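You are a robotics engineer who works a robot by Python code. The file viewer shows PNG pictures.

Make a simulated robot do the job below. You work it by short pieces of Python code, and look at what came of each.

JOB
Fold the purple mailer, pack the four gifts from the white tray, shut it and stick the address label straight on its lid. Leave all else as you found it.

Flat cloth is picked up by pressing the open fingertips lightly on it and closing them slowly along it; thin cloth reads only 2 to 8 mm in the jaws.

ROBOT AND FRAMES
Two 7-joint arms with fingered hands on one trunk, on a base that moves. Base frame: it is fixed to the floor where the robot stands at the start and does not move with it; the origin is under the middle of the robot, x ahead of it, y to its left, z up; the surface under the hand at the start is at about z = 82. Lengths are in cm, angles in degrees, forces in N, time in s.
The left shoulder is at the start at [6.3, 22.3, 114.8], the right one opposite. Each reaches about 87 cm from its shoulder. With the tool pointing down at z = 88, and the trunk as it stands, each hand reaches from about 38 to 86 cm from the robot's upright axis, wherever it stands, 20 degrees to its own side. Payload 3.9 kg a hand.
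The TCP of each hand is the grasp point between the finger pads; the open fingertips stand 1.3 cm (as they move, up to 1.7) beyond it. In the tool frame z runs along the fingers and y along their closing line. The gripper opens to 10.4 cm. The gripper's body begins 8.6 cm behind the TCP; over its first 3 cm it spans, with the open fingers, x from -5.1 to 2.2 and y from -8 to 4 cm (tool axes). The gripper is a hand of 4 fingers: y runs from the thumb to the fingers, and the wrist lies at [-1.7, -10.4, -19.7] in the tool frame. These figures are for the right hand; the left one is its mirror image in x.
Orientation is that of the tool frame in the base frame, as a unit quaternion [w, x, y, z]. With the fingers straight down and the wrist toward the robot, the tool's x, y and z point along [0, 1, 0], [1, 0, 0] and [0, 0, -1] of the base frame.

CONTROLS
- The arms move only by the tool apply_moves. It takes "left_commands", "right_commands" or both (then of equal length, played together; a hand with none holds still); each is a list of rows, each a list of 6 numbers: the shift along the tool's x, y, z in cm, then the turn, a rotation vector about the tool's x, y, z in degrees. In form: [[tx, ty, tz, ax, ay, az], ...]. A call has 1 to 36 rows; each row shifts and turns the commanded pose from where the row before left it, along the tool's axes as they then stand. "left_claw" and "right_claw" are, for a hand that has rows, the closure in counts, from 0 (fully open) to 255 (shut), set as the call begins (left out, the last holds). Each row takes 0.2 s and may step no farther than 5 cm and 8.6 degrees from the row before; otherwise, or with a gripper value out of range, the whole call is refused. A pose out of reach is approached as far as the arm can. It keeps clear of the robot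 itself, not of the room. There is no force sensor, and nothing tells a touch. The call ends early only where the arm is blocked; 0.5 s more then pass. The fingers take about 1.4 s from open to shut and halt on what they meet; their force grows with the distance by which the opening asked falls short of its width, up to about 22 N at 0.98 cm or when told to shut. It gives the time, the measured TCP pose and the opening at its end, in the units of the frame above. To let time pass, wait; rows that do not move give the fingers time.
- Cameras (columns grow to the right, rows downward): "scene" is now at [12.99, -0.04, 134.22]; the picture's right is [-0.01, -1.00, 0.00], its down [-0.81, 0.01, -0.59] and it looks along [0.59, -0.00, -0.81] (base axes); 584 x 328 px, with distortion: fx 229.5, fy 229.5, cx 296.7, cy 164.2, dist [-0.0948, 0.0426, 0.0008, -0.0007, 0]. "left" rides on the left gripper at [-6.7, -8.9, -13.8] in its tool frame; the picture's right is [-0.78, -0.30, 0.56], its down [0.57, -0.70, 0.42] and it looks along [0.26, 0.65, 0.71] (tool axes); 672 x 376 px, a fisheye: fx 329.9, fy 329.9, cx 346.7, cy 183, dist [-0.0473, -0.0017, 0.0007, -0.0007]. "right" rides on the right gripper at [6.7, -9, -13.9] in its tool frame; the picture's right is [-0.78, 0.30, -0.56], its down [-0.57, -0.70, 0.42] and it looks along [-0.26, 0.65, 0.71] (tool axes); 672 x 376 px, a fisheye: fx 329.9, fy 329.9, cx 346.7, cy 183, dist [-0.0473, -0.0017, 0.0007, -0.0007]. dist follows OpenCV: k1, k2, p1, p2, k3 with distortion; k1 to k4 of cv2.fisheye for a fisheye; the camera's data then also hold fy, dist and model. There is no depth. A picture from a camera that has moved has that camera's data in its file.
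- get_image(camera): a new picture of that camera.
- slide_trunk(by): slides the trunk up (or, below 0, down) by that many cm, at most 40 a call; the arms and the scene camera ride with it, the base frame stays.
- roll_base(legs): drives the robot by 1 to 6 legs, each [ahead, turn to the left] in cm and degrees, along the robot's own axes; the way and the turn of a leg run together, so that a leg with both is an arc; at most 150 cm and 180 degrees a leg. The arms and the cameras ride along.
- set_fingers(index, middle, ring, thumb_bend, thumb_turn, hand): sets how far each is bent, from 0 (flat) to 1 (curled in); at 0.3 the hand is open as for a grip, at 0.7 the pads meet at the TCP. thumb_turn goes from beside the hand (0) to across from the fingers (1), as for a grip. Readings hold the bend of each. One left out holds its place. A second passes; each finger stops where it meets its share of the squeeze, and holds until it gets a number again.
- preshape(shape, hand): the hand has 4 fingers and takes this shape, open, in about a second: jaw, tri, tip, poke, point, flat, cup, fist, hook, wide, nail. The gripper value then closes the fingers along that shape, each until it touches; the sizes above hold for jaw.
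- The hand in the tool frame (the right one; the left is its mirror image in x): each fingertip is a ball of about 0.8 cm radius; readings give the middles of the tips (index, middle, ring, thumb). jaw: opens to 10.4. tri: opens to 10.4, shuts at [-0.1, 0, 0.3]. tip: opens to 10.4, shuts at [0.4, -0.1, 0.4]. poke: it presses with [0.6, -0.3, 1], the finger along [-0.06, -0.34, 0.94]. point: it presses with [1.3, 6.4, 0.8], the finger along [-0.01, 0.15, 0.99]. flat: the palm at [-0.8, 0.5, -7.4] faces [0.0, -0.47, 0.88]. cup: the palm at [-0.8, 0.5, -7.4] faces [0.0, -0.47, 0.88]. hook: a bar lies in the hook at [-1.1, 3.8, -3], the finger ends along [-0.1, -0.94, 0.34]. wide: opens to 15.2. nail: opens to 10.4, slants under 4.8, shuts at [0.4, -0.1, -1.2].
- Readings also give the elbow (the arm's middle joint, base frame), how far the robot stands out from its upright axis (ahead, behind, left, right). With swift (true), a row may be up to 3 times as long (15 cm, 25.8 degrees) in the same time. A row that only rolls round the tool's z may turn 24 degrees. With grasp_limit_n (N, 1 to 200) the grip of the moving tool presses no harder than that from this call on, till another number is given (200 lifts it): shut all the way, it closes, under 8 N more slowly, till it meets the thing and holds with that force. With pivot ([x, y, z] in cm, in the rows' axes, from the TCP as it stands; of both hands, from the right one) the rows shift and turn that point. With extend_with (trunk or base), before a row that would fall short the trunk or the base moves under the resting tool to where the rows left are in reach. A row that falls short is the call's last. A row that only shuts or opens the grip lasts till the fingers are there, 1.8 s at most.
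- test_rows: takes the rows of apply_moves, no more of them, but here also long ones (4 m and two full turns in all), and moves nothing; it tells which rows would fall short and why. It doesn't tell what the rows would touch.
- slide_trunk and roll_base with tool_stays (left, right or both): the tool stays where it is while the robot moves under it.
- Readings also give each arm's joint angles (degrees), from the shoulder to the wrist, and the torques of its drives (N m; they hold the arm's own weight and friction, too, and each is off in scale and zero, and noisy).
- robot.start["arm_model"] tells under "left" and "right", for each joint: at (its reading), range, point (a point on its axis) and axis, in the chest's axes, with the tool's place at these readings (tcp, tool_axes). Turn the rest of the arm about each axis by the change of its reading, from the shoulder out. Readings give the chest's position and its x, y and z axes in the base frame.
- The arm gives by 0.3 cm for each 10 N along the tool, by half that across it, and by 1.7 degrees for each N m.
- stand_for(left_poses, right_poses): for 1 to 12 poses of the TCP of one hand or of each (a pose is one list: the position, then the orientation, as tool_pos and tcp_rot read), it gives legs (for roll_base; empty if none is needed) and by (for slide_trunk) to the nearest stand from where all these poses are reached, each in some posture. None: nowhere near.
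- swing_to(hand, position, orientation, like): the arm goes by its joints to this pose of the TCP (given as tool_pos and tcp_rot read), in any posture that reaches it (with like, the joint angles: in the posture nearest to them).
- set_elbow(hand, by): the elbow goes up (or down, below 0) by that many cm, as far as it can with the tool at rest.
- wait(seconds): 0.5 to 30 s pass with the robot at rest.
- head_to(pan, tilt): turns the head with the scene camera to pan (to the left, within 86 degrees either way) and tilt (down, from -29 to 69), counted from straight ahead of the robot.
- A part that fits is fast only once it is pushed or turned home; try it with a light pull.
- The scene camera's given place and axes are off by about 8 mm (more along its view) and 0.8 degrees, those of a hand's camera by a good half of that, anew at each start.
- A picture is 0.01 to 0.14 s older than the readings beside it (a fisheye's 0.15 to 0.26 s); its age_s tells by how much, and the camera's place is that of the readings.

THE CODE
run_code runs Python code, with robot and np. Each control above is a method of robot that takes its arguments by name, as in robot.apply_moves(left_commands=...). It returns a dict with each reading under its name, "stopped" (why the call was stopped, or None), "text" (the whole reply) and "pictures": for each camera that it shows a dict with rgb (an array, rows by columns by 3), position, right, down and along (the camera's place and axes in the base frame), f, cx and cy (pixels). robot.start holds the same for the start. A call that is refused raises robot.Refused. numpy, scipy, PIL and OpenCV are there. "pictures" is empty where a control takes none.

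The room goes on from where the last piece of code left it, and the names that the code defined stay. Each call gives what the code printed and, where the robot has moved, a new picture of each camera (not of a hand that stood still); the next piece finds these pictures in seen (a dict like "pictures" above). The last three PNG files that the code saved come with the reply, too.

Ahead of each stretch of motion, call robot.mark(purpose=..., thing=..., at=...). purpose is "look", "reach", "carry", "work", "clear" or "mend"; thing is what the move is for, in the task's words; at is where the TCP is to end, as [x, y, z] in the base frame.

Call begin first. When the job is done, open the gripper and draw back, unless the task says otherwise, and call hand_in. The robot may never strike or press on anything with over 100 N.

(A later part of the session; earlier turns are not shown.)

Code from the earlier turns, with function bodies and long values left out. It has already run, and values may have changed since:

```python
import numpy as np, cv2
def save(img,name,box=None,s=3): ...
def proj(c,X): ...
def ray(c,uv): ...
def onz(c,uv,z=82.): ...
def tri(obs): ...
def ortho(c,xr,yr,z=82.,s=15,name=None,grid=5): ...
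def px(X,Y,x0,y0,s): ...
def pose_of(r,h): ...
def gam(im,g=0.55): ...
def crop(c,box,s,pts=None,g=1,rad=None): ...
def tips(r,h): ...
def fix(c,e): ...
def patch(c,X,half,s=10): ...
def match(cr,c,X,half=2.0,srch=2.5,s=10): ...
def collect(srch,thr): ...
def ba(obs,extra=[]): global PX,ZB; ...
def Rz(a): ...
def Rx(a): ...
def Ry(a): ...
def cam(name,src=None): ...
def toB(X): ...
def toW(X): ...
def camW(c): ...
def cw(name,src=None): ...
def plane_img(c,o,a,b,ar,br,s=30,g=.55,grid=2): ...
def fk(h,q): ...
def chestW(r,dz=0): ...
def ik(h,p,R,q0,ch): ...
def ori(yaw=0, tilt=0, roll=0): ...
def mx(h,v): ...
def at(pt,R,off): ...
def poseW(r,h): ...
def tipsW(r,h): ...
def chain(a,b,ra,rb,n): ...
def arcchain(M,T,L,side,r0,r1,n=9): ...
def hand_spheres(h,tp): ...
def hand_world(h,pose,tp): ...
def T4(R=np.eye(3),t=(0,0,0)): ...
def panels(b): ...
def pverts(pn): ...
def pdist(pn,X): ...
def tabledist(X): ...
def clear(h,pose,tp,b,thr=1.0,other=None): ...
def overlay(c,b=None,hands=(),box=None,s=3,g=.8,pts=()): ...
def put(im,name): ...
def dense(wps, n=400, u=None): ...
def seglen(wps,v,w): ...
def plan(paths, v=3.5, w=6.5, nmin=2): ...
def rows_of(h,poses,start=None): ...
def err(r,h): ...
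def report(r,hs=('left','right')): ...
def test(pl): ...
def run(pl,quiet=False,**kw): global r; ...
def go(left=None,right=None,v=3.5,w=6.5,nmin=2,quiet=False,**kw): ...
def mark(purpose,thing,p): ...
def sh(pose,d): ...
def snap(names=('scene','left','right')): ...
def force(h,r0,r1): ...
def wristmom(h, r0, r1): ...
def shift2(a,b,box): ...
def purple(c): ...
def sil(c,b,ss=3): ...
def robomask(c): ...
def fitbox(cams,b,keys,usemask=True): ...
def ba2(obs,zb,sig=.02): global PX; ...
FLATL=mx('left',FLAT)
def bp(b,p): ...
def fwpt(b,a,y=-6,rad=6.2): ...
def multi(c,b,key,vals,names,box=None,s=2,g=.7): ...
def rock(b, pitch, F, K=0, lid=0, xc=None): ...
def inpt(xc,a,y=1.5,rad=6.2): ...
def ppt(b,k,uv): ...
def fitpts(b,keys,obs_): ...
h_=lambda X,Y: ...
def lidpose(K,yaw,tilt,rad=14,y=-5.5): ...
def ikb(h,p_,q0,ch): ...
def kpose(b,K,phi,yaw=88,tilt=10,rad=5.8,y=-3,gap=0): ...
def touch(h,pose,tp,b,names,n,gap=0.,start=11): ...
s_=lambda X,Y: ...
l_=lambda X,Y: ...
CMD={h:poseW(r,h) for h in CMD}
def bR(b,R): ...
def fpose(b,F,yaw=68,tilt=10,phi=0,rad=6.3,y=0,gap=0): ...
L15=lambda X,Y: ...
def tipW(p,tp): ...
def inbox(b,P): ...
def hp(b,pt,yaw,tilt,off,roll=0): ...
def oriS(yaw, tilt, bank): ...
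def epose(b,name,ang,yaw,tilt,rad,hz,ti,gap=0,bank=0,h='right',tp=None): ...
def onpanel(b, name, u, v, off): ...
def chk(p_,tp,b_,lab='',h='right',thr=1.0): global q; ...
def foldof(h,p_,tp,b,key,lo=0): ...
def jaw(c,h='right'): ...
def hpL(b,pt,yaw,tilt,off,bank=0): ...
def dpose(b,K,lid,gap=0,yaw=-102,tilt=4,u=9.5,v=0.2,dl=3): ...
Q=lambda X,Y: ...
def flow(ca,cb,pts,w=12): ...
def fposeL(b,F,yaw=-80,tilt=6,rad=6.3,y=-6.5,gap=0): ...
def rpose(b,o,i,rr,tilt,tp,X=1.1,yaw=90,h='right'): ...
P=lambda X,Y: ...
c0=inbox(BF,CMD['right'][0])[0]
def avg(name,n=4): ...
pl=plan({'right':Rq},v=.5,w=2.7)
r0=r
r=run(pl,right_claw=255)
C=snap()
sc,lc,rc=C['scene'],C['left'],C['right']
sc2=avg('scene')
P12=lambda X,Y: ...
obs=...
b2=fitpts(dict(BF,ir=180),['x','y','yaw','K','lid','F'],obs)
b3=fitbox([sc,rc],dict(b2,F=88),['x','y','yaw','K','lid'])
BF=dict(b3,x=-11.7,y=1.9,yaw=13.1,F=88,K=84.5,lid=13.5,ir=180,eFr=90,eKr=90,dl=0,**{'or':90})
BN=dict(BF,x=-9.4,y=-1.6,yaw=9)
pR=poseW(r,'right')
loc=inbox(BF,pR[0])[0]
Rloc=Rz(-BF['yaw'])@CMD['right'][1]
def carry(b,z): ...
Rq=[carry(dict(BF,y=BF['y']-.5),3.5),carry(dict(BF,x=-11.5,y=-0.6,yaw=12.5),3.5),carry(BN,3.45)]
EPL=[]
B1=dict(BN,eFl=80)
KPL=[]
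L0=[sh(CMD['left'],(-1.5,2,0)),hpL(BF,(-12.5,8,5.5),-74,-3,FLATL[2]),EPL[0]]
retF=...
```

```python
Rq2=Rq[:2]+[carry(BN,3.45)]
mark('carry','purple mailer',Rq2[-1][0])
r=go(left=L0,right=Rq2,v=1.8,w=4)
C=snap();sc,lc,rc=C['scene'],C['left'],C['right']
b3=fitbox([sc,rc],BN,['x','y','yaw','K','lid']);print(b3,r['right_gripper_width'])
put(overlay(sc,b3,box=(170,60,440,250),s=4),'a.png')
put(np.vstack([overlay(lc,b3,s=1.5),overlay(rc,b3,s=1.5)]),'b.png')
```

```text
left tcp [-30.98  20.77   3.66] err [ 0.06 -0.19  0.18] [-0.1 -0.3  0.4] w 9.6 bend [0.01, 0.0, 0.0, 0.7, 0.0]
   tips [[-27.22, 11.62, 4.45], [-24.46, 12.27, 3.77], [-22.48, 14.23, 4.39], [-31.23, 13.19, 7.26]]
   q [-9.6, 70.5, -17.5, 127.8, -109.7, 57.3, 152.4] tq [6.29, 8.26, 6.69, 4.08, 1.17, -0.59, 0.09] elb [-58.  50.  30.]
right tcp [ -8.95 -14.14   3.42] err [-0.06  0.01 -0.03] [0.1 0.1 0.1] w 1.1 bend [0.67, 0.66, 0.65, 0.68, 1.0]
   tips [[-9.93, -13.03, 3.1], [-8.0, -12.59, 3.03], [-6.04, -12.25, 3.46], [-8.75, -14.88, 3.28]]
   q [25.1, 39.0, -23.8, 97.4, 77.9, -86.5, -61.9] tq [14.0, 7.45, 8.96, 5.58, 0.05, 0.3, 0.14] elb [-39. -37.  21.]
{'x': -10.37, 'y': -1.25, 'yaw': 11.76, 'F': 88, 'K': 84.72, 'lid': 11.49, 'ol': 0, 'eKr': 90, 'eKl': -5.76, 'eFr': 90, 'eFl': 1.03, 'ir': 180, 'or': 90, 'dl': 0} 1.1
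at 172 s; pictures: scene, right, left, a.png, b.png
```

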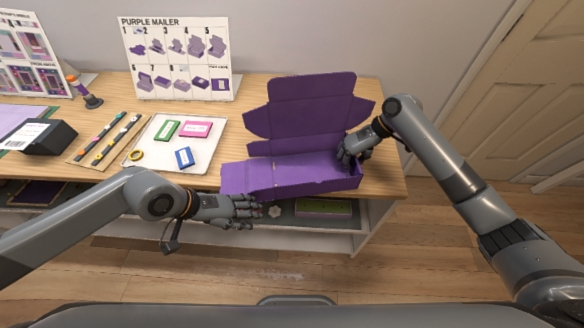

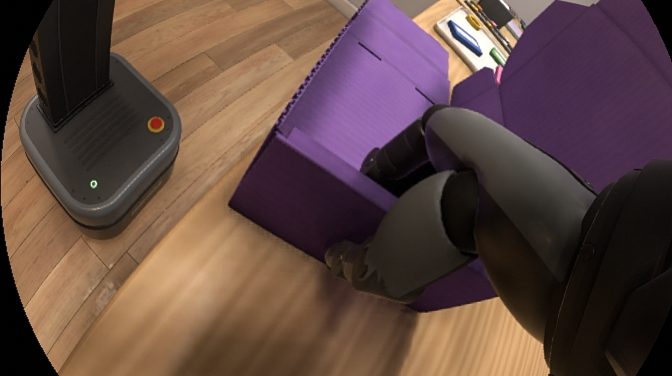

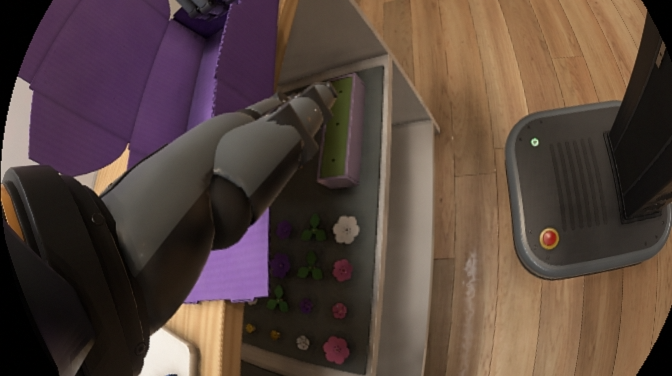

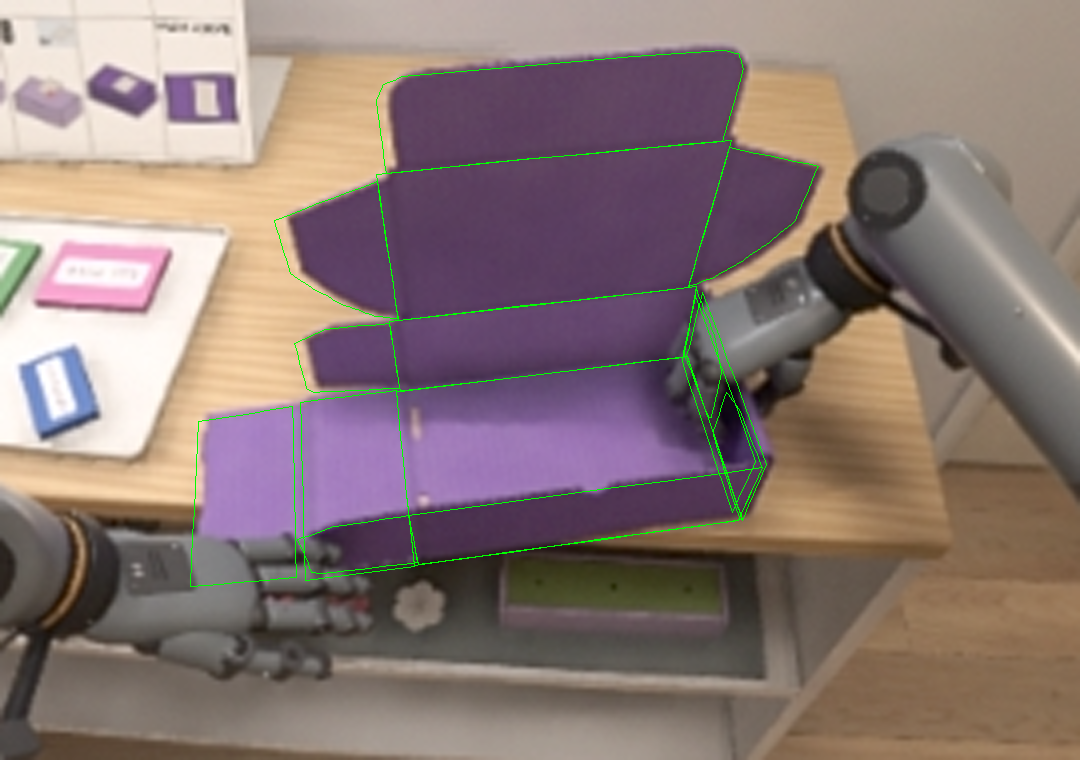

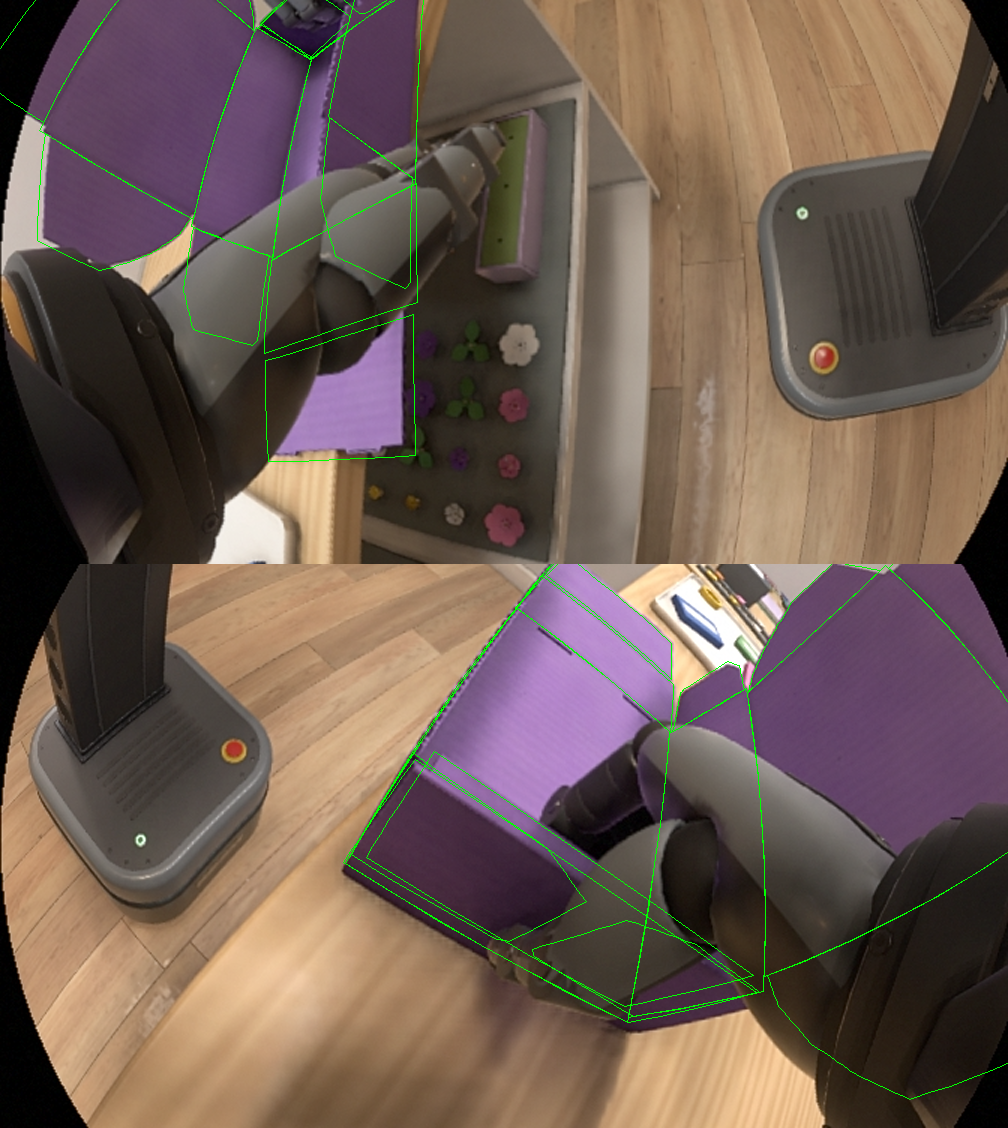

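```python
P=lambda X,Y:px(X,Y,170,60,4)
obs=[(sc,'base',(4.25,11.85),P(416,424)),(sc,'il',(7.4,7.7),P(207,414)),(sc,'dl',(12.5,6.9),P(288,218)),(sc,'dr',(12.5,-6.9),P(821,166)),(sc,'eKl',(6.1,7.6),P(305,341)),(sc,'F',(-7.8,0),P(595,486)),(lc,'il',(-7.4,7.7),L15(402,445)),(lc,'dl',(12.5,6.9),L15(44,238)),(lc,'K',(7.9,11.7),L15(192,216)),
(rc,'or',(-8.1,0),L15(344,871-564)),(rc,'or',(8.1,0),L15(630,1033-564)),(rc,'base',(-2.6,11.85),L15(571,654-564)),(rc,'base',(-5.9,11.85),L15(538,627-564)),(rc,'K',(7.9,11.7),L15(749,691-564))]
b2=fitpts(b3,['x','y','yaw','K','lid','F','eKl'],obs)
BF=dict(b2,F=88)
q=r['left_joint angles'];ch=chestW(r);EPL=[]
for a in [(25,-68,-13,6,4.2,2,0,0),(50,-72,-15,6.3,4.2,2,0,0),(75,-80,-15,5,3.6,1,0,0),(100,-89,-15,5.8,3.6,1,0,0),(125,-97,-14,4.8,4,0,0,0),(140,-102,-13,5.5,4,0,0,0),(152,-105,-12,5.7,4,0,0,0)]:
    p_,b_=epose(BF,'eFl',*a,h='left');EPL.append(p_);chk(p_,FLATL,b_,a[0],h='left',thr=1.5)
print(np.round(inbox(BF,tipsW(r,'left')),1),np.round(inbox(BF,tipsW(r,'right')),1))
```

```text
{'x': -10.02, 'y': -1.63, 'yaw': 11.48, 'K': 86.69, 'lid': 8.8, 'F': 88.27, 'eKl': -5.24} res [1.1 0.9 1.7 0.9 1.2 0.2 5.  4.7 0.5 0.9 1.  2.8 2.9 2.4]
25 [[-11.6, 15.9, 4.2], [-8.8, 16.4, 3.3], [-6.4, 17.9, 4.2], [-15.0, 18.1, 7.5]] [-9, 52, -10, 125, -120, 76, 150] 0.01 ['eFl-ringtip 0.0']
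50 [[-9.2, 15.1, 4.3], [-6.4, 15.5, 3.3], [-3.9, 16.8, 4.2], [-12.4, 17.5, 7.6]] [-1, 48, -12, 119, -120, 82, 146] 0.0 ['eFl-ringtip 0.0']
75 [[-6.3, 14.3, 4.6], [-3.5, 14.2, 3.6], [-0.8, 15.2, 4.5], [-9.2, 17.1, 7.9]] [11, 50, -19, 109, -114, 81, 138] 0.0 ['eFl-middletip 0.0']
100 [[-5.0, 12.4, 4.6], [-2.3, 12.0, 3.6], [0.5, 12.5, 4.5], [-7.4, 15.7, 7.9]] [22, 52, -29, 101, -108, 79, 131] 0.0 ['eFl-indextip 0.0']
125 [[-3.7, 10.1, 4.0], [-1.0, 9.2, 3.1], [1.8, 9.3, 3.9], [-5.6, 13.6, 7.3]] [32, 50, -38, 92, -102, 76, 123] 0.0 ['eFl-indextip 0.1']
140 [[-3.9, 8.5, 4.0], [-1.3, 7.4, 3.1], [1.5, 7.3, 4.0], [-5.5, 12.2, 7.3]] [38, 49, -45, 88, -98, 74, 118] 0.0 ['eFl-indextip 0.0']
152 [[-4.7, 7.5, 4.0], [-2.2, 6.2, 3.1], [0.7, 6.0, 4.0], [-6.1, 11.4, 7.2]] [41, 50, -50, 87, -94, 72, 116] 0.0 ['F-thumbtip 1.3', 'eFl-indextip 0.0']
[[-14.2  16.4   4.4]
 [-11.4  16.5   3.8]
 [ -9.1  18.    4.4]
 [-17.8  18.7   7.3]] [[ -2.2 -11.2   3.1]
 [ -0.2 -11.1   3. ]
 [  1.8 -11.2   3.5]
 [ -1.4 -13.2   3.3]]
at 172 s; pictures: none, as the robot has not moved
```

```python
Rd=sh(CMD['right'],(0,0,-1.05))
pl=plan({'left':EPL},v=2.3,w=6);n=len(pl['left']);pl['right']=[sh(CMD['right'],(0,0,-.55))]+[Rd]*(n-1)
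mark('work','left front ear of the purple mailer',EPL[-1][0])
r=run(pl)
C1=snap();C1['left']=avg('left')
retF=[hpL(BF,(0.5,13.5,3.8),-100,-14,FLATL[1]),hpL(BF,(4.5,22,4),-94,-15,FLATL[1])]
mark('reach','left back ear of the purple mailer',retF[-1][0])
r=go(left=retF,v=3,w=6)
C=snap();sc,lc,rc=C['scene'],C['left'],C['right']
B1=dict(BF,eFl=80)
put(np.vstack([overlay(C1['scene'],dict(BF,eFl=150),box=(170,80,440,230),s=4),overlay(sc,B1,box=(170,80,440,230),s=4)]),'a.png')
put(np.vstack([crop(C1['left'],(0,0,672,376),1.5,g=.6),overlay(lc,B1,s=1.5)]),'b.png')
```

```text
left tcp [-13.81  14.38   3.7 ] err [ 0.04 -0.15  0.03] [0.1 0.1 0.3] w 0.0 bend [0.0, 0.0, 0.0, 0.7, 0.0]
   tips [[-16.01, 4.32, 4.36], [-13.32, 3.61, 3.35], [-10.51, 4.15, 4.0], [-18.04, 8.02, 7.07]]
   q [33.8, 43.0, -37.8, 86.7, -103.7, 79.6, 115.4] tq [15.76, 5.51, 7.32, 4.69, 1.77, -0.06, 0.1] elb [-39.  41.  24.]
right tcp [ -8.88 -14.08   3.19] err [0.01 0.07 0.79] [ 0.3 -0.3 -0. ] w 1.16 bend [0.67, 0.67, 0.66, 0.68, 1.0]
   tips [[-9.86, -12.96, 2.87], [-7.99, -12.59, 2.97], [-5.98, -12.21, 3.32], [-8.84, -14.69, 3.14]]
   q [24.9, 38.9, -23.8, 97.1, 77.7, -85.9, -62.4] tq [8.04, 5.62, 3.22, 2.01, -0.34, -0.4, -0.02] elb [-39. -37.  21.]
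left tcp [-12.39  30.89   5.12] err [ 0.04 -0.09 -0.01] [-0.1 -0.   0.1] w 9.6 bend [0.01, 0.0, 0.0, 0.7, 0.0]
   tips [[-12.69, 20.99, 5.0], [-9.91, 20.43, 4.24], [-7.25, 21.45, 4.94], [-15.52, 23.85, 8.24]]
   q [27.2, 57.7, -28.8, 81.7, -95.7, 79.7, 107.3] tq [15.26, 10.28, 8.55, 2.93, 1.33, -0.22, 0.08] elb [-44.  46.  28.]
at 177 s; pictures: scene, left, a.png, b.png
```

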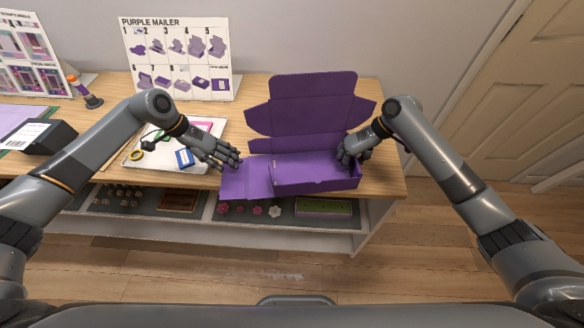

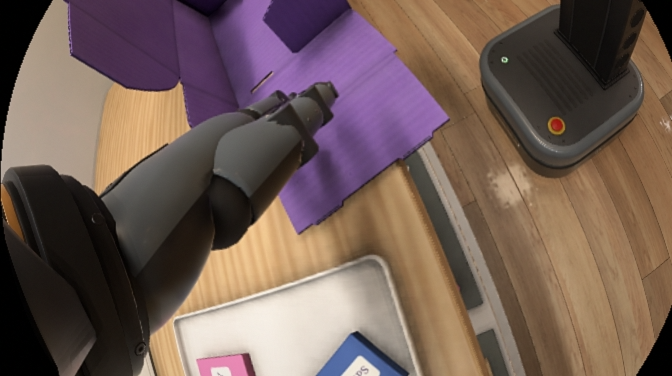

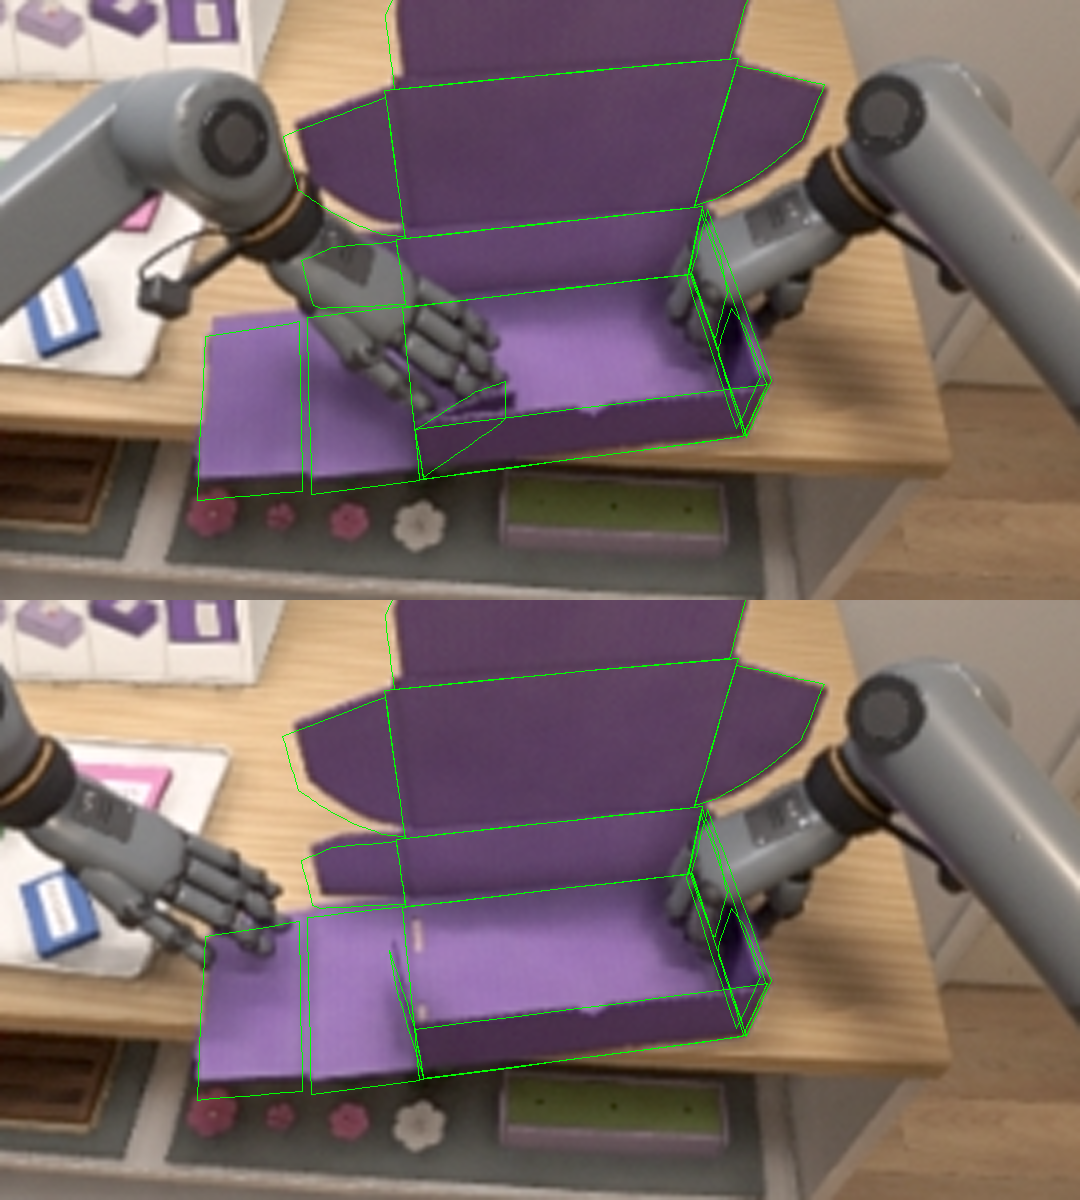

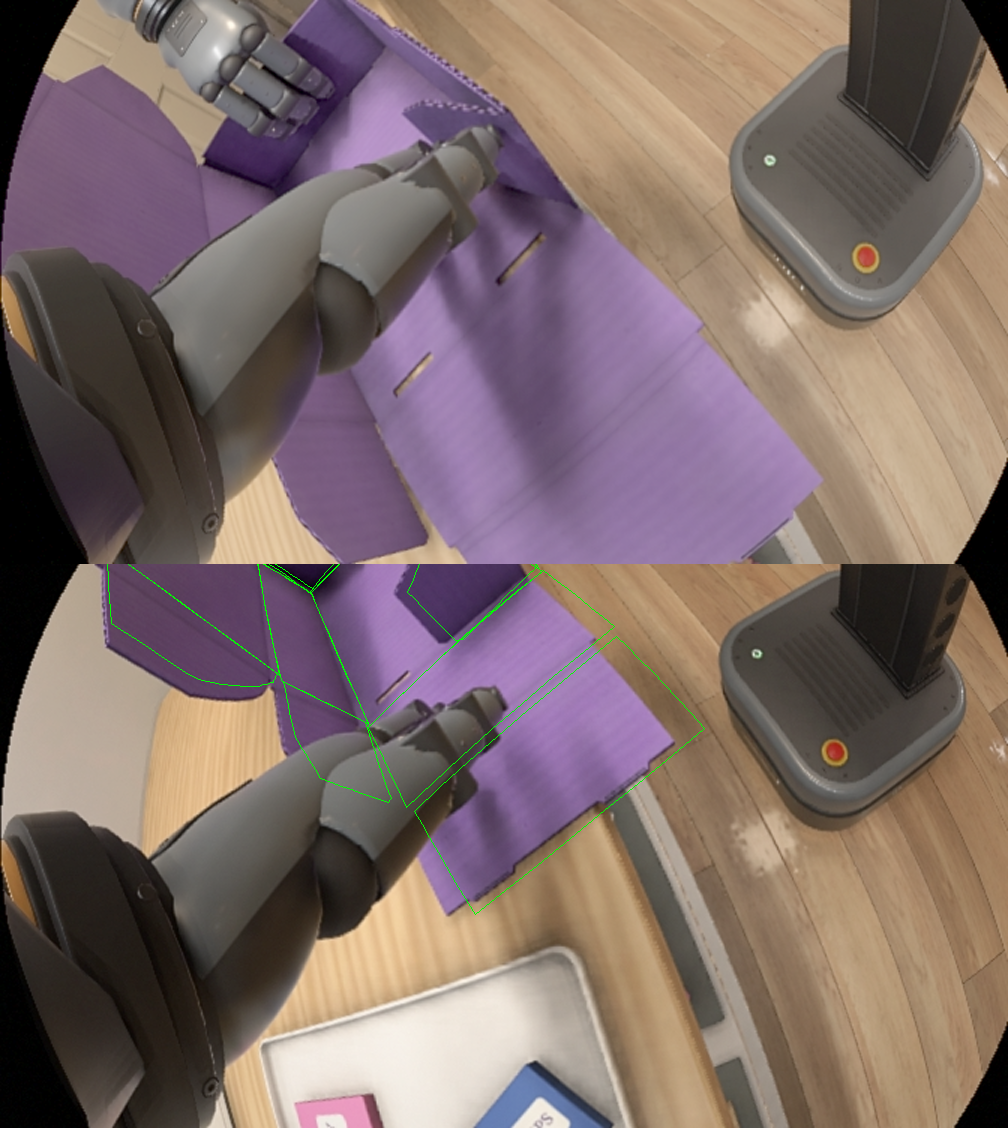

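```python
put(crop(C1['left'],(120,0,290,140),6.5,g=.45),'a.png')
l1=C1['left']
obs=[(l1,'base',(-2.6,11.85),L15(499,283)),(l1,'base',(-5.9,11.85),L15(543,235)),(l1,'base',(2.6,11.85),L15(431,354)),(l1,'base',(5.9,11.85),L15(396,396)),(l1,'il',(-7.4,7.7),L15(823,481)),(l1,'ol',(-8.1,7.9),L15(703,324)),(l1,'eKl',(.8,7.6),L15(427,543)),(l1,'eKl',(6.1,7.6),L15(341,562)),(l1,'base',(-8,-11.7),L15(385,46)),(l1,'base',(8,-11.7),L15(273,187)),
(lc,'il',(-7.4,7.7),L15(675,746-564)),(lc,'il',(7.4,7.7),L15(448,914-564)),(lc,'base',(2.6,11.85),L15(408,672-564)),(lc,'base',(5.9,11.85),L15(378,702-564)),(lc,'K',(7.9,11.7),L15(273,682-564)),(lc,'eFl',(-.8,7.6),L15(443,642-564)),(lc,'eFl',(-6.1,7.6),L15(394,591-564)),(lc,'dl',(12.5,6.9),L15(106,646-564))]
b2=fitpts(B1,['x','y','yaw','K','lid','eFl','eKl','z'],obs)
BF=dict(b2);BF.pop('z')
q=r['left_joint angles'];ch=chestW(r);KPL=[]
for a in [(-6,-90,-15,5.6,4.8,0,1.6,0),(20,-90,-18,5.8,4.2,0,0,0),(45,-87,-20,6.2,4.2,0,0,-2),(70,-83,-22,4.8,3.4,1,0,-5),(95,-78,-24,5.0,3.4,1,0,-8),(120,-73,-25,4.8,3.7,2,0,-10),(138,-67,-25,5.8,3.6,2,0,-10),(151,-64,-25,6.0,3.6,2,0,-10)]:
    p_,b_=epose(BF,'eKl',*a,h='left');KPL.append(p_);chk(p_,FLATL,b_,a[0],h='left',thr=1.5)
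preK=[hpL(BF,(14.5,22,3.8),-91,-15,FLATL[1])]
retK=[hpL(BF,(0.6,9.3,3.2),-70,-25,FLATL[1],-10),hpL(BF,(1.6,15,3.8),-76,-23,FLATL[1],-8),hpL(BF,(-1,21,5),-72,-12,FLATL[1])]
B2=dict(BF,eKl=82)
for p_ in retK: chk(p_,FLATL,B2,h='left',thr=1.5)
t_=test(plan({'left':preK+KPL+retK},v=3,w=6))
```

```text
{'x': -9.6, 'y': -2.11, 'yaw': 8.67, 'K': 85.32, 'lid': 8.89, 'eFl': 81.21, 'eKl': -5.38, 'z': -0.05} res [0.7 2.1 1.4 1.7 3.4 2.3 1.  1.8 4.3 3.4 0.9 3.4 0.6 1.7 2.8 3.1 6.1 4.7]
-6 [[12.9, 17.3, 4.5], [15.7, 16.7, 3.5], [18.5, 17.2, 4.4], [10.6, 20.5, 7.8]] [54, 39, -42, 41, -96, 78, 97] 0.0 ['eKl-thumbtip 1.5']
20 [[7.2, 17.9, 4.1], [9.9, 17.4, 3.1], [12.7, 17.8, 4.1], [4.8, 20.9, 7.7]] [48, 51, -48, 65, -92, 75, 109] 0.0 ['eKl-indextip 0.1']
45 [[4.6, 17.1, 4.1], [7.3, 16.8, 3.0], [10.1, 17.4, 3.9], [2.2, 19.9, 7.9]] [49, 55, -54, 73, -90, 73, 118] 0.0 ['eKl-indextip 0.1']
70 [[1.7, 15.5, 4.6], [4.3, 15.4, 3.4], [7.2, 16.1, 4.0], [-0.7, 18.0, 8.5]] [51, 59, -60, 80, -88, 73, 129] 0.0 ['eKl-indextip 0.0']
95 [[0.6, 12.3, 4.8], [3.2, 12.5, 3.4], [6.0, 13.5, 4.0], [-1.7, 14.6, 8.9]] [56, 57, -66, 82, -86, 72, 139] 0.0 ['eFl-index 0.6', 'eKl-middletip 0.1', 'dl-palm 1.4']
120 [[-1.5, 8.9, 4.8], [1.0, 9.3, 3.3], [3.7, 10.5, 3.7], [-3.9, 10.9, 9.0]] [62, 57, -75, 86, -83, 67, 151] 0.0 ['eFl-thumb 1.0', 'eKl-ringtip 0.1']
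138 [[-1.3, 6.3, 4.7], [1.2, 7.0, 3.2], [3.7, 8.4, 3.7], [-3.8, 8.0, 8.9]] [77, 56, -96, 88, -72, 55, 158] 0.0 ['eKl-ringtip 0.0']
151 [[-0.3, 4.9, 4.7], [2.1, 5.7, 3.2], [4.6, 7.3, 3.7], [-3.0, 6.5, 8.9]] [90, 52, -112, 87, -59, 46, 157] 0.0 ['eKl-ringtip 0.0']
 [[-1.9, 8.7, 4.7], [0.6, 9.3, 3.2], [3.2, 10.6, 3.7], [-4.3, 10.6, 8.9]] [87, 58, -111, 90, -60, 48, 149] 0.0 ['eFl-middle 0.9', 'eKl-ring -0.7']
 [[-1.0, 14.7, 5.2], [1.6, 15.0, 3.8], [4.3, 16.0, 4.3], [-3.4, 17.0, 9.3]] [80, 67, -104, 90, -63, 53, 135] 0.0 ['eFl-indextip 0.7', 'eKl-middletip 1.1']
 [[-3.8, 20.7, 5.9], [-1.0, 21.0, 5.0], [1.5, 22.4, 5.9], [-7.1, 23.2, 9.1]] [68, 88, -98, 107, -66, 36, 128] 0.0 []
22 rows: every row is in reach
left fingertips at the last pose, as now bent (base frame): [[38.9, -17.3, 88.0], [41.7, -17.5, 87.3], [44.2, -15.9, 87.9], [35.5, -14.8, 91.1]]
at 177 s; pictures: scene, a.png
```

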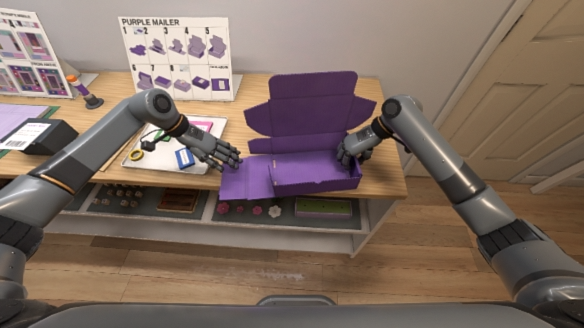

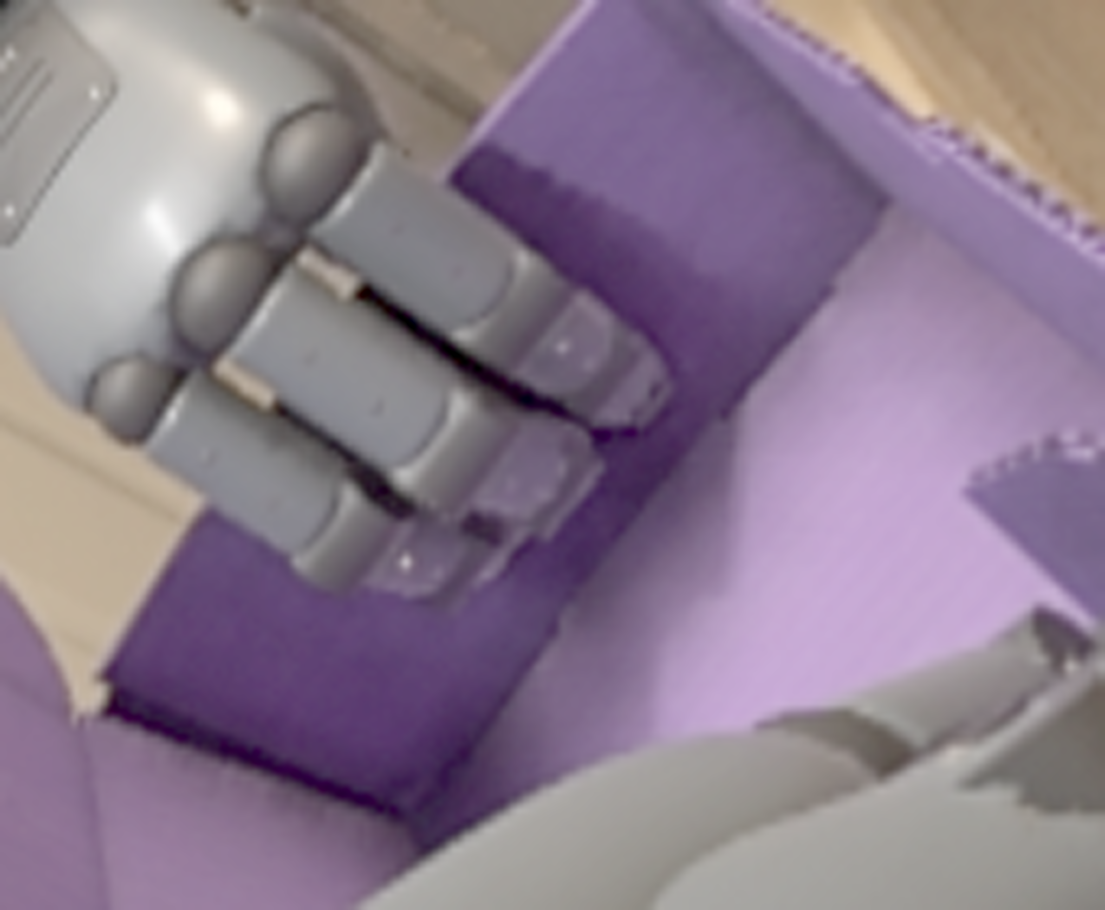

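```python
mark('work','left back ear of the purple mailer',KPL[-1][0])
r=go(left=preK+KPL,v=2.6,w=6)
C1=snap();C1['left']=avg('left')
mark('reach','left side wall of the purple mailer',retK[-1][0])
r=go(left=retK,v=3,w=6)
C=snap();sc,lc,rc=C['scene'],C['left'],C['right']
put(np.vstack([overlay(C1['scene'],dict(BF,eKl=150),box=(170,80,440,230),s=4),overlay(sc,B2,box=(170,80,440,230),s=4)]),'a.png')
put(np.vstack([overlay(lc,B2,s=1.5),overlay(rc,B2,s=1.5)]),'b.png')
```

```text
left tcp [-14.41  11.93   6.21] err [ 0.15  0.14 -0.06] [0.1 0.2 0.2] w 9.6 bend [0.01, 0.0, 0.0, 0.7, 0.0]
   tips [[-10.48, 2.97, 4.66], [-8.04, 3.83, 3.27], [-5.93, 5.82, 3.7], [-13.38, 4.1, 8.79]]
   q [41.6, 39.9, -41.2, 85.0, -110.2, 86.1, 161.2] tq [17.07, 6.49, 8.89, 4.27, 1.28, -0.6, 0.0] elb [-36.  39.  26.]
left tcp [-19.4   27.15   5.55] err [ 0.02 -0.18 -0.03] [ 0.1  0.2 -0.3] w 9.6 bend [0.0, 0.0, 0.0, 0.7, 0.0]
   tips [[-16.6, 17.58, 5.89], [-13.67, 18.08, 5.33], [-11.47, 19.91, 5.89], [-20.15, 19.62, 8.99]]
   q [11.4, 65.4, -22.3, 103.6, -98.0, 68.3, 134.3] tq [11.51, 9.9, 8.42, 2.87, 1.21, -0.38, 0.1] elb [-51.  49.  29.]
at 183 s; pictures: scene, left, a.png, b.png
```

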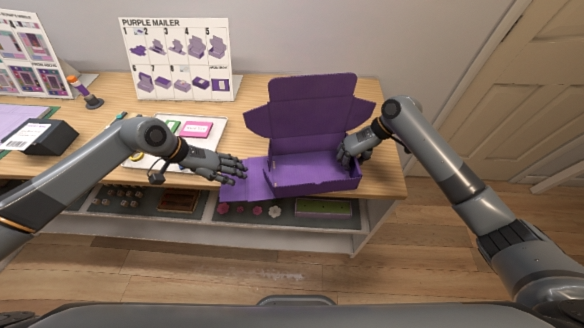

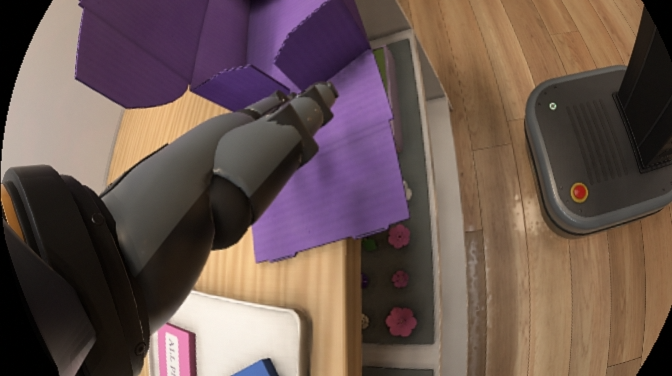

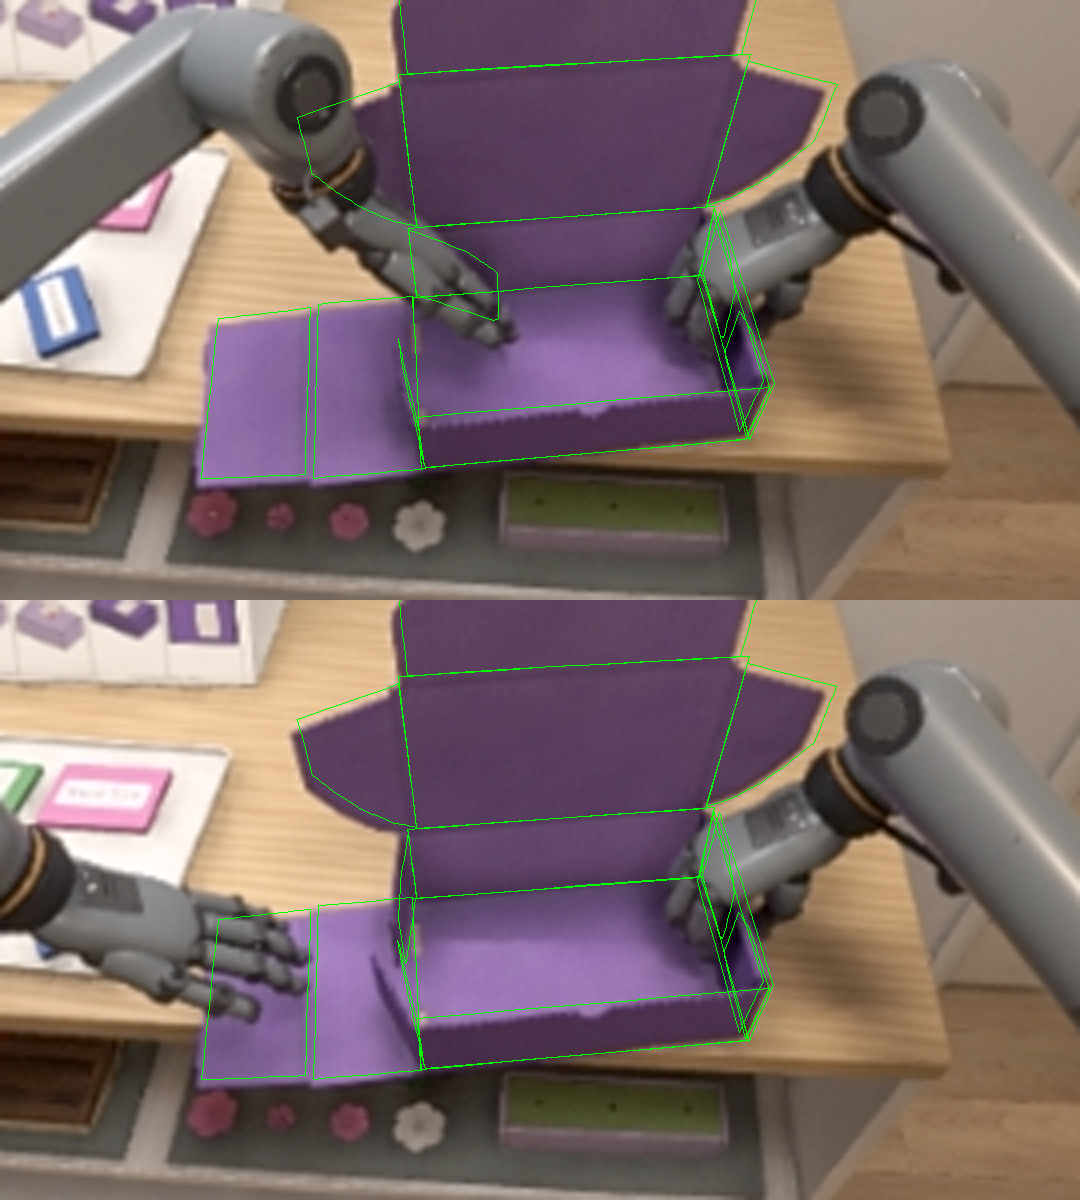

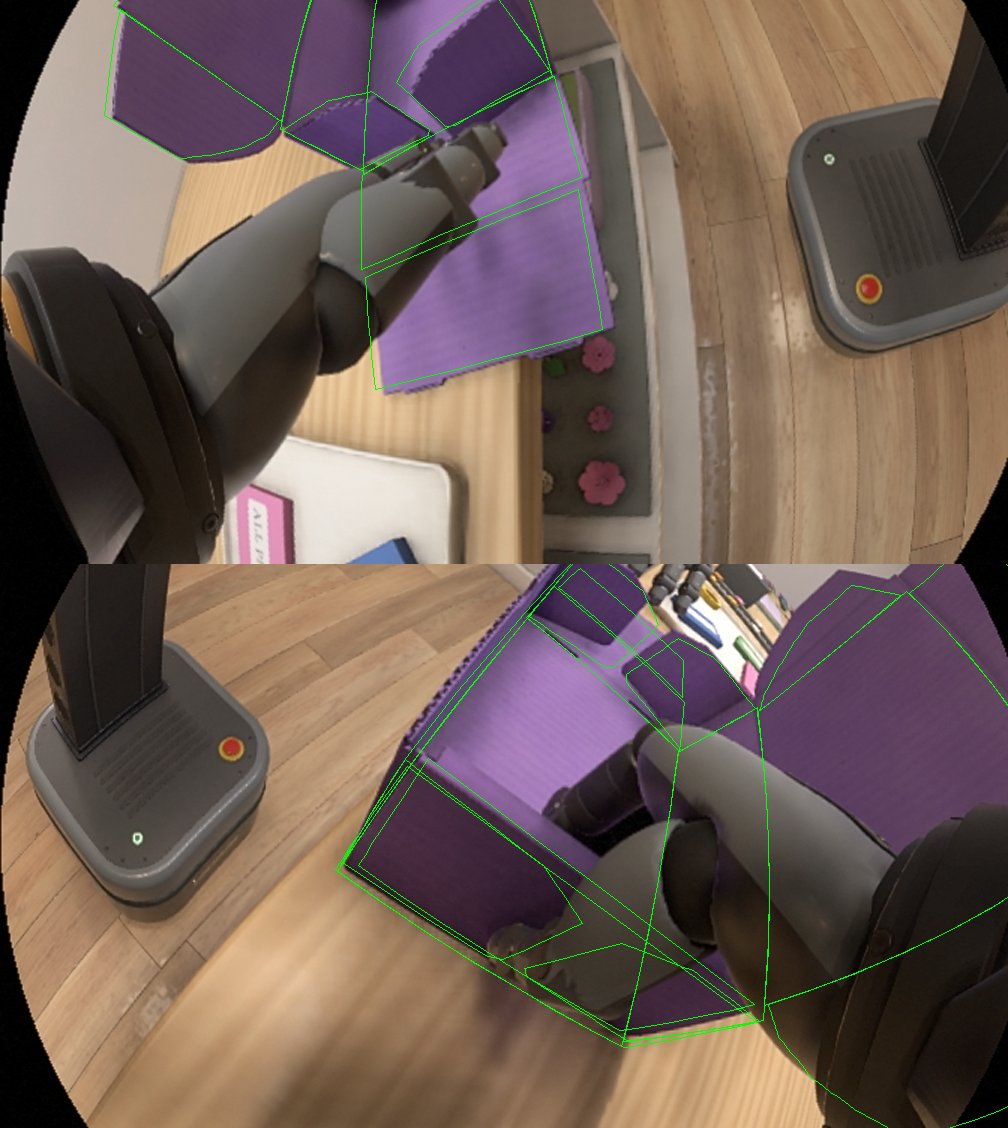

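```python
obs=[(lc,'il',(-7.4,7.7),L15(612,326)),(lc,'il',(7.4,7.7),L15(384,394)),(lc,'K',(7.9,11.7),L15(284,126)),(lc,'eFl',(-6.1,7.6),L15(410,96)),(lc,'eFl',(-.8,7.6),L15(452,134)),(lc,'dl',(12.5,6.9),L15(113,117)),(lc,'ol',(-8.1,0),L15(557,75)),(lc,'ol',(-8.1,7.9),L15(588,176)),(lc,'eKl',(6.1,7.6),L15(373,96)),(lc,'eKl',(7.4,5),L15(327,104))]
b2=fitpts(dict(B2,eFl=66),['x','y','yaw','K','lid','eFl','eKl'],obs)
BF=dict(b2,F=87)
q=r['left_joint angles'];ch=chestW(r);EPL=[]
for a in [(66,-84,-20,5.2,5.6,0,1.2,0),(90,-92,-20,5.4,5.5,0,0,0),(115,-98,-18,5.4,5.4,0,0,0),(138,-102,-15,5.5,5.3,0,0,0),(153,-105,-13,5.6,5.3,0,0,0)]:
    p_,b_=epose(BF,'eFl',*a,h='left');EPL.append(p_);chk(p_,FLATL,dict(b_,eKl=min(a[0]+15,140)),a[0],h='left',thr=1.2)
up=[sh(EPL[-1],bR(BF,np.eye(3))@np.array([.9,.6,2.5])),hpL(BF,(-1.5,9,9.6),-100,-12,FLATL[1]),hpL(BF,(-4,18.5,9.3),-80,-5,FLATL[1])]
for p_ in up: chk(p_,FLATL,dict(BF,eFl=81),h='left',thr=1.5)
t_=test(plan({'left':EPL+up},v=2.3,w=6))
```

```text
{'x': -9.64, 'y': -1.9, 'yaw': 9.79, 'K': 85.15, 'lid': 9.64, 'eFl': 72.58, 'eKl': 79.61} res [1.1 1.6 1.9 5.  2.6 5.5 0.3 0.7 0.3 1.6]
66 [[-4.9, 17.2, 5.5], [-2.1, 17.1, 4.5], [0.6, 17.8, 5.5], [-7.5, 19.9, 9.2]] [26, 63, -34, 102, -102, 76, 135] 0.0 []
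90 [[-2.9, 13.4, 5.5], [-0.1, 12.9, 4.5], [2.7, 13.1, 5.4], [-5.1, 16.4, 9.1]] [38, 57, -44, 93, -100, 77, 128] 0.0 ['eFl-middletip 0.1']
115 [[-3.0, 10.6, 5.4], [-0.3, 9.8, 4.4], [2.5, 9.8, 5.3], [-4.9, 14.0, 9.0]] [44, 54, -51, 89, -96, 74, 123] 0.0 ['eFl-indextip 0.1']
138 [[-3.9, 8.6, 5.3], [-1.3, 7.5, 4.4], [1.5, 7.4, 5.3], [-5.6, 12.3, 8.7]] [47, 53, -55, 87, -92, 71, 119] 0.0 ['eFl-indextip 0.1']
153 [[-4.9, 7.5, 5.3], [-2.4, 6.3, 4.4], [0.4, 6.0, 5.3], [-6.4, 11.4, 8.6]] [48, 52, -58, 86, -88, 69, 116] 0.0 ['eFl-indextip 0.1']
 [[-4.0, 8.1, 7.8], [-1.5, 6.9, 6.9], [1.3, 6.6, 7.8], [-5.5, 12.0, 11.1]] [52, 55, -60, 86, -84, 70, 116] 0.0 []
 [[-4.1, 10.0, 10.5], [-1.5, 9.0, 9.6], [1.3, 9.0, 10.5], [-5.8, 13.8, 13.7]] [52, 63, -61, 93, -80, 67, 120] 0.0 []
 [[-6.8, 18.7, 10.2], [-4.0, 18.5, 9.3], [-1.3, 19.6, 10.1], [-9.8, 22.0, 12.9]] [36, 90, -60, 111, -67, 43, 120] 0.0 []
17 rows: every row is in reach
left fingertips at the last pose, as now bent (base frame): [[35.3, -19.2, 92.2], [38.3, -19.6, 91.7], [40.9, -18.4, 92.2], [32.4, -15.9, 94.9]]
at 183 s; pictures: scene
```

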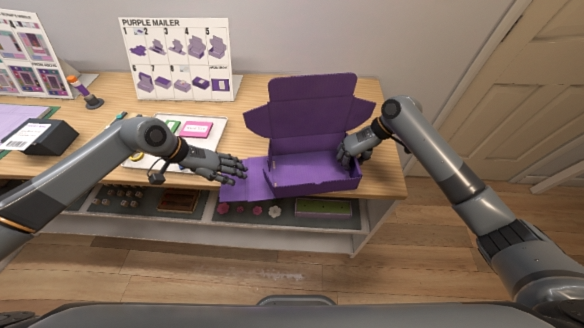

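```python
mark('mend','left front ear of the purple mailer',EPL[-1][0])
r=go(left=EPL,v=2.2,w=6)
mark('reach','left side wall of the purple mailer',up[-1][0])
r=go(left=up,v=2.6,w=6)
C=snap();sc,lc,rc=C['scene'],C['left'],C['right']
B2=dict(BF,eFl=81,eKl=80)
put(overlay(sc,B2,box=(170,80,440,230),s=4),'a.png')
put(np.vstack([overlay(lc,B2,s=1.5),overlay(rc,B2,s=1.5)]),'b.png')
```

```text
left tcp [-13.1   14.39   5.32] err [0.15 0.03 0.16] [ 0.1 -0.2  0.3] w 0.0 bend [0.0, 0.0, 0.0, 0.7, 0.0]
   tips [[-15.54, 4.85, 5.36], [-12.91, 3.66, 4.93], [-10.08, 4.08, 5.53], [-17.67, 8.29, 8.63]]
   q [37.0, 43.6, -39.4, 86.1, -102.3, 80.7, 115.2] tq [15.4, 7.06, 8.19, 4.34, 1.5, -0.24, 0.09] elb [-38.  40.  26.]
left tcp [-21.13  25.06   8.64] err [ 0.16 -0.03  0.03] [ 0.  -0.2  0.2] w 0.0 bend [0.0, 0.0, 0.0, 0.7, 0.0]
   tips [[-19.45, 15.34, 10.25], [-16.49, 15.45, 9.77], [-14.12, 17.09, 10.27], [-22.91, 18.11, 12.84]]
   q [5.2, 65.7, -15.3, 109.1, -91.0, 68.3, 126.9] tq [10.3, 10.17, 8.14, 2.8, 1.3, -0.36, 0.08] elb [-53.  49.  28.]
at 187 s; pictures: scene, left, a.png, b.png
```

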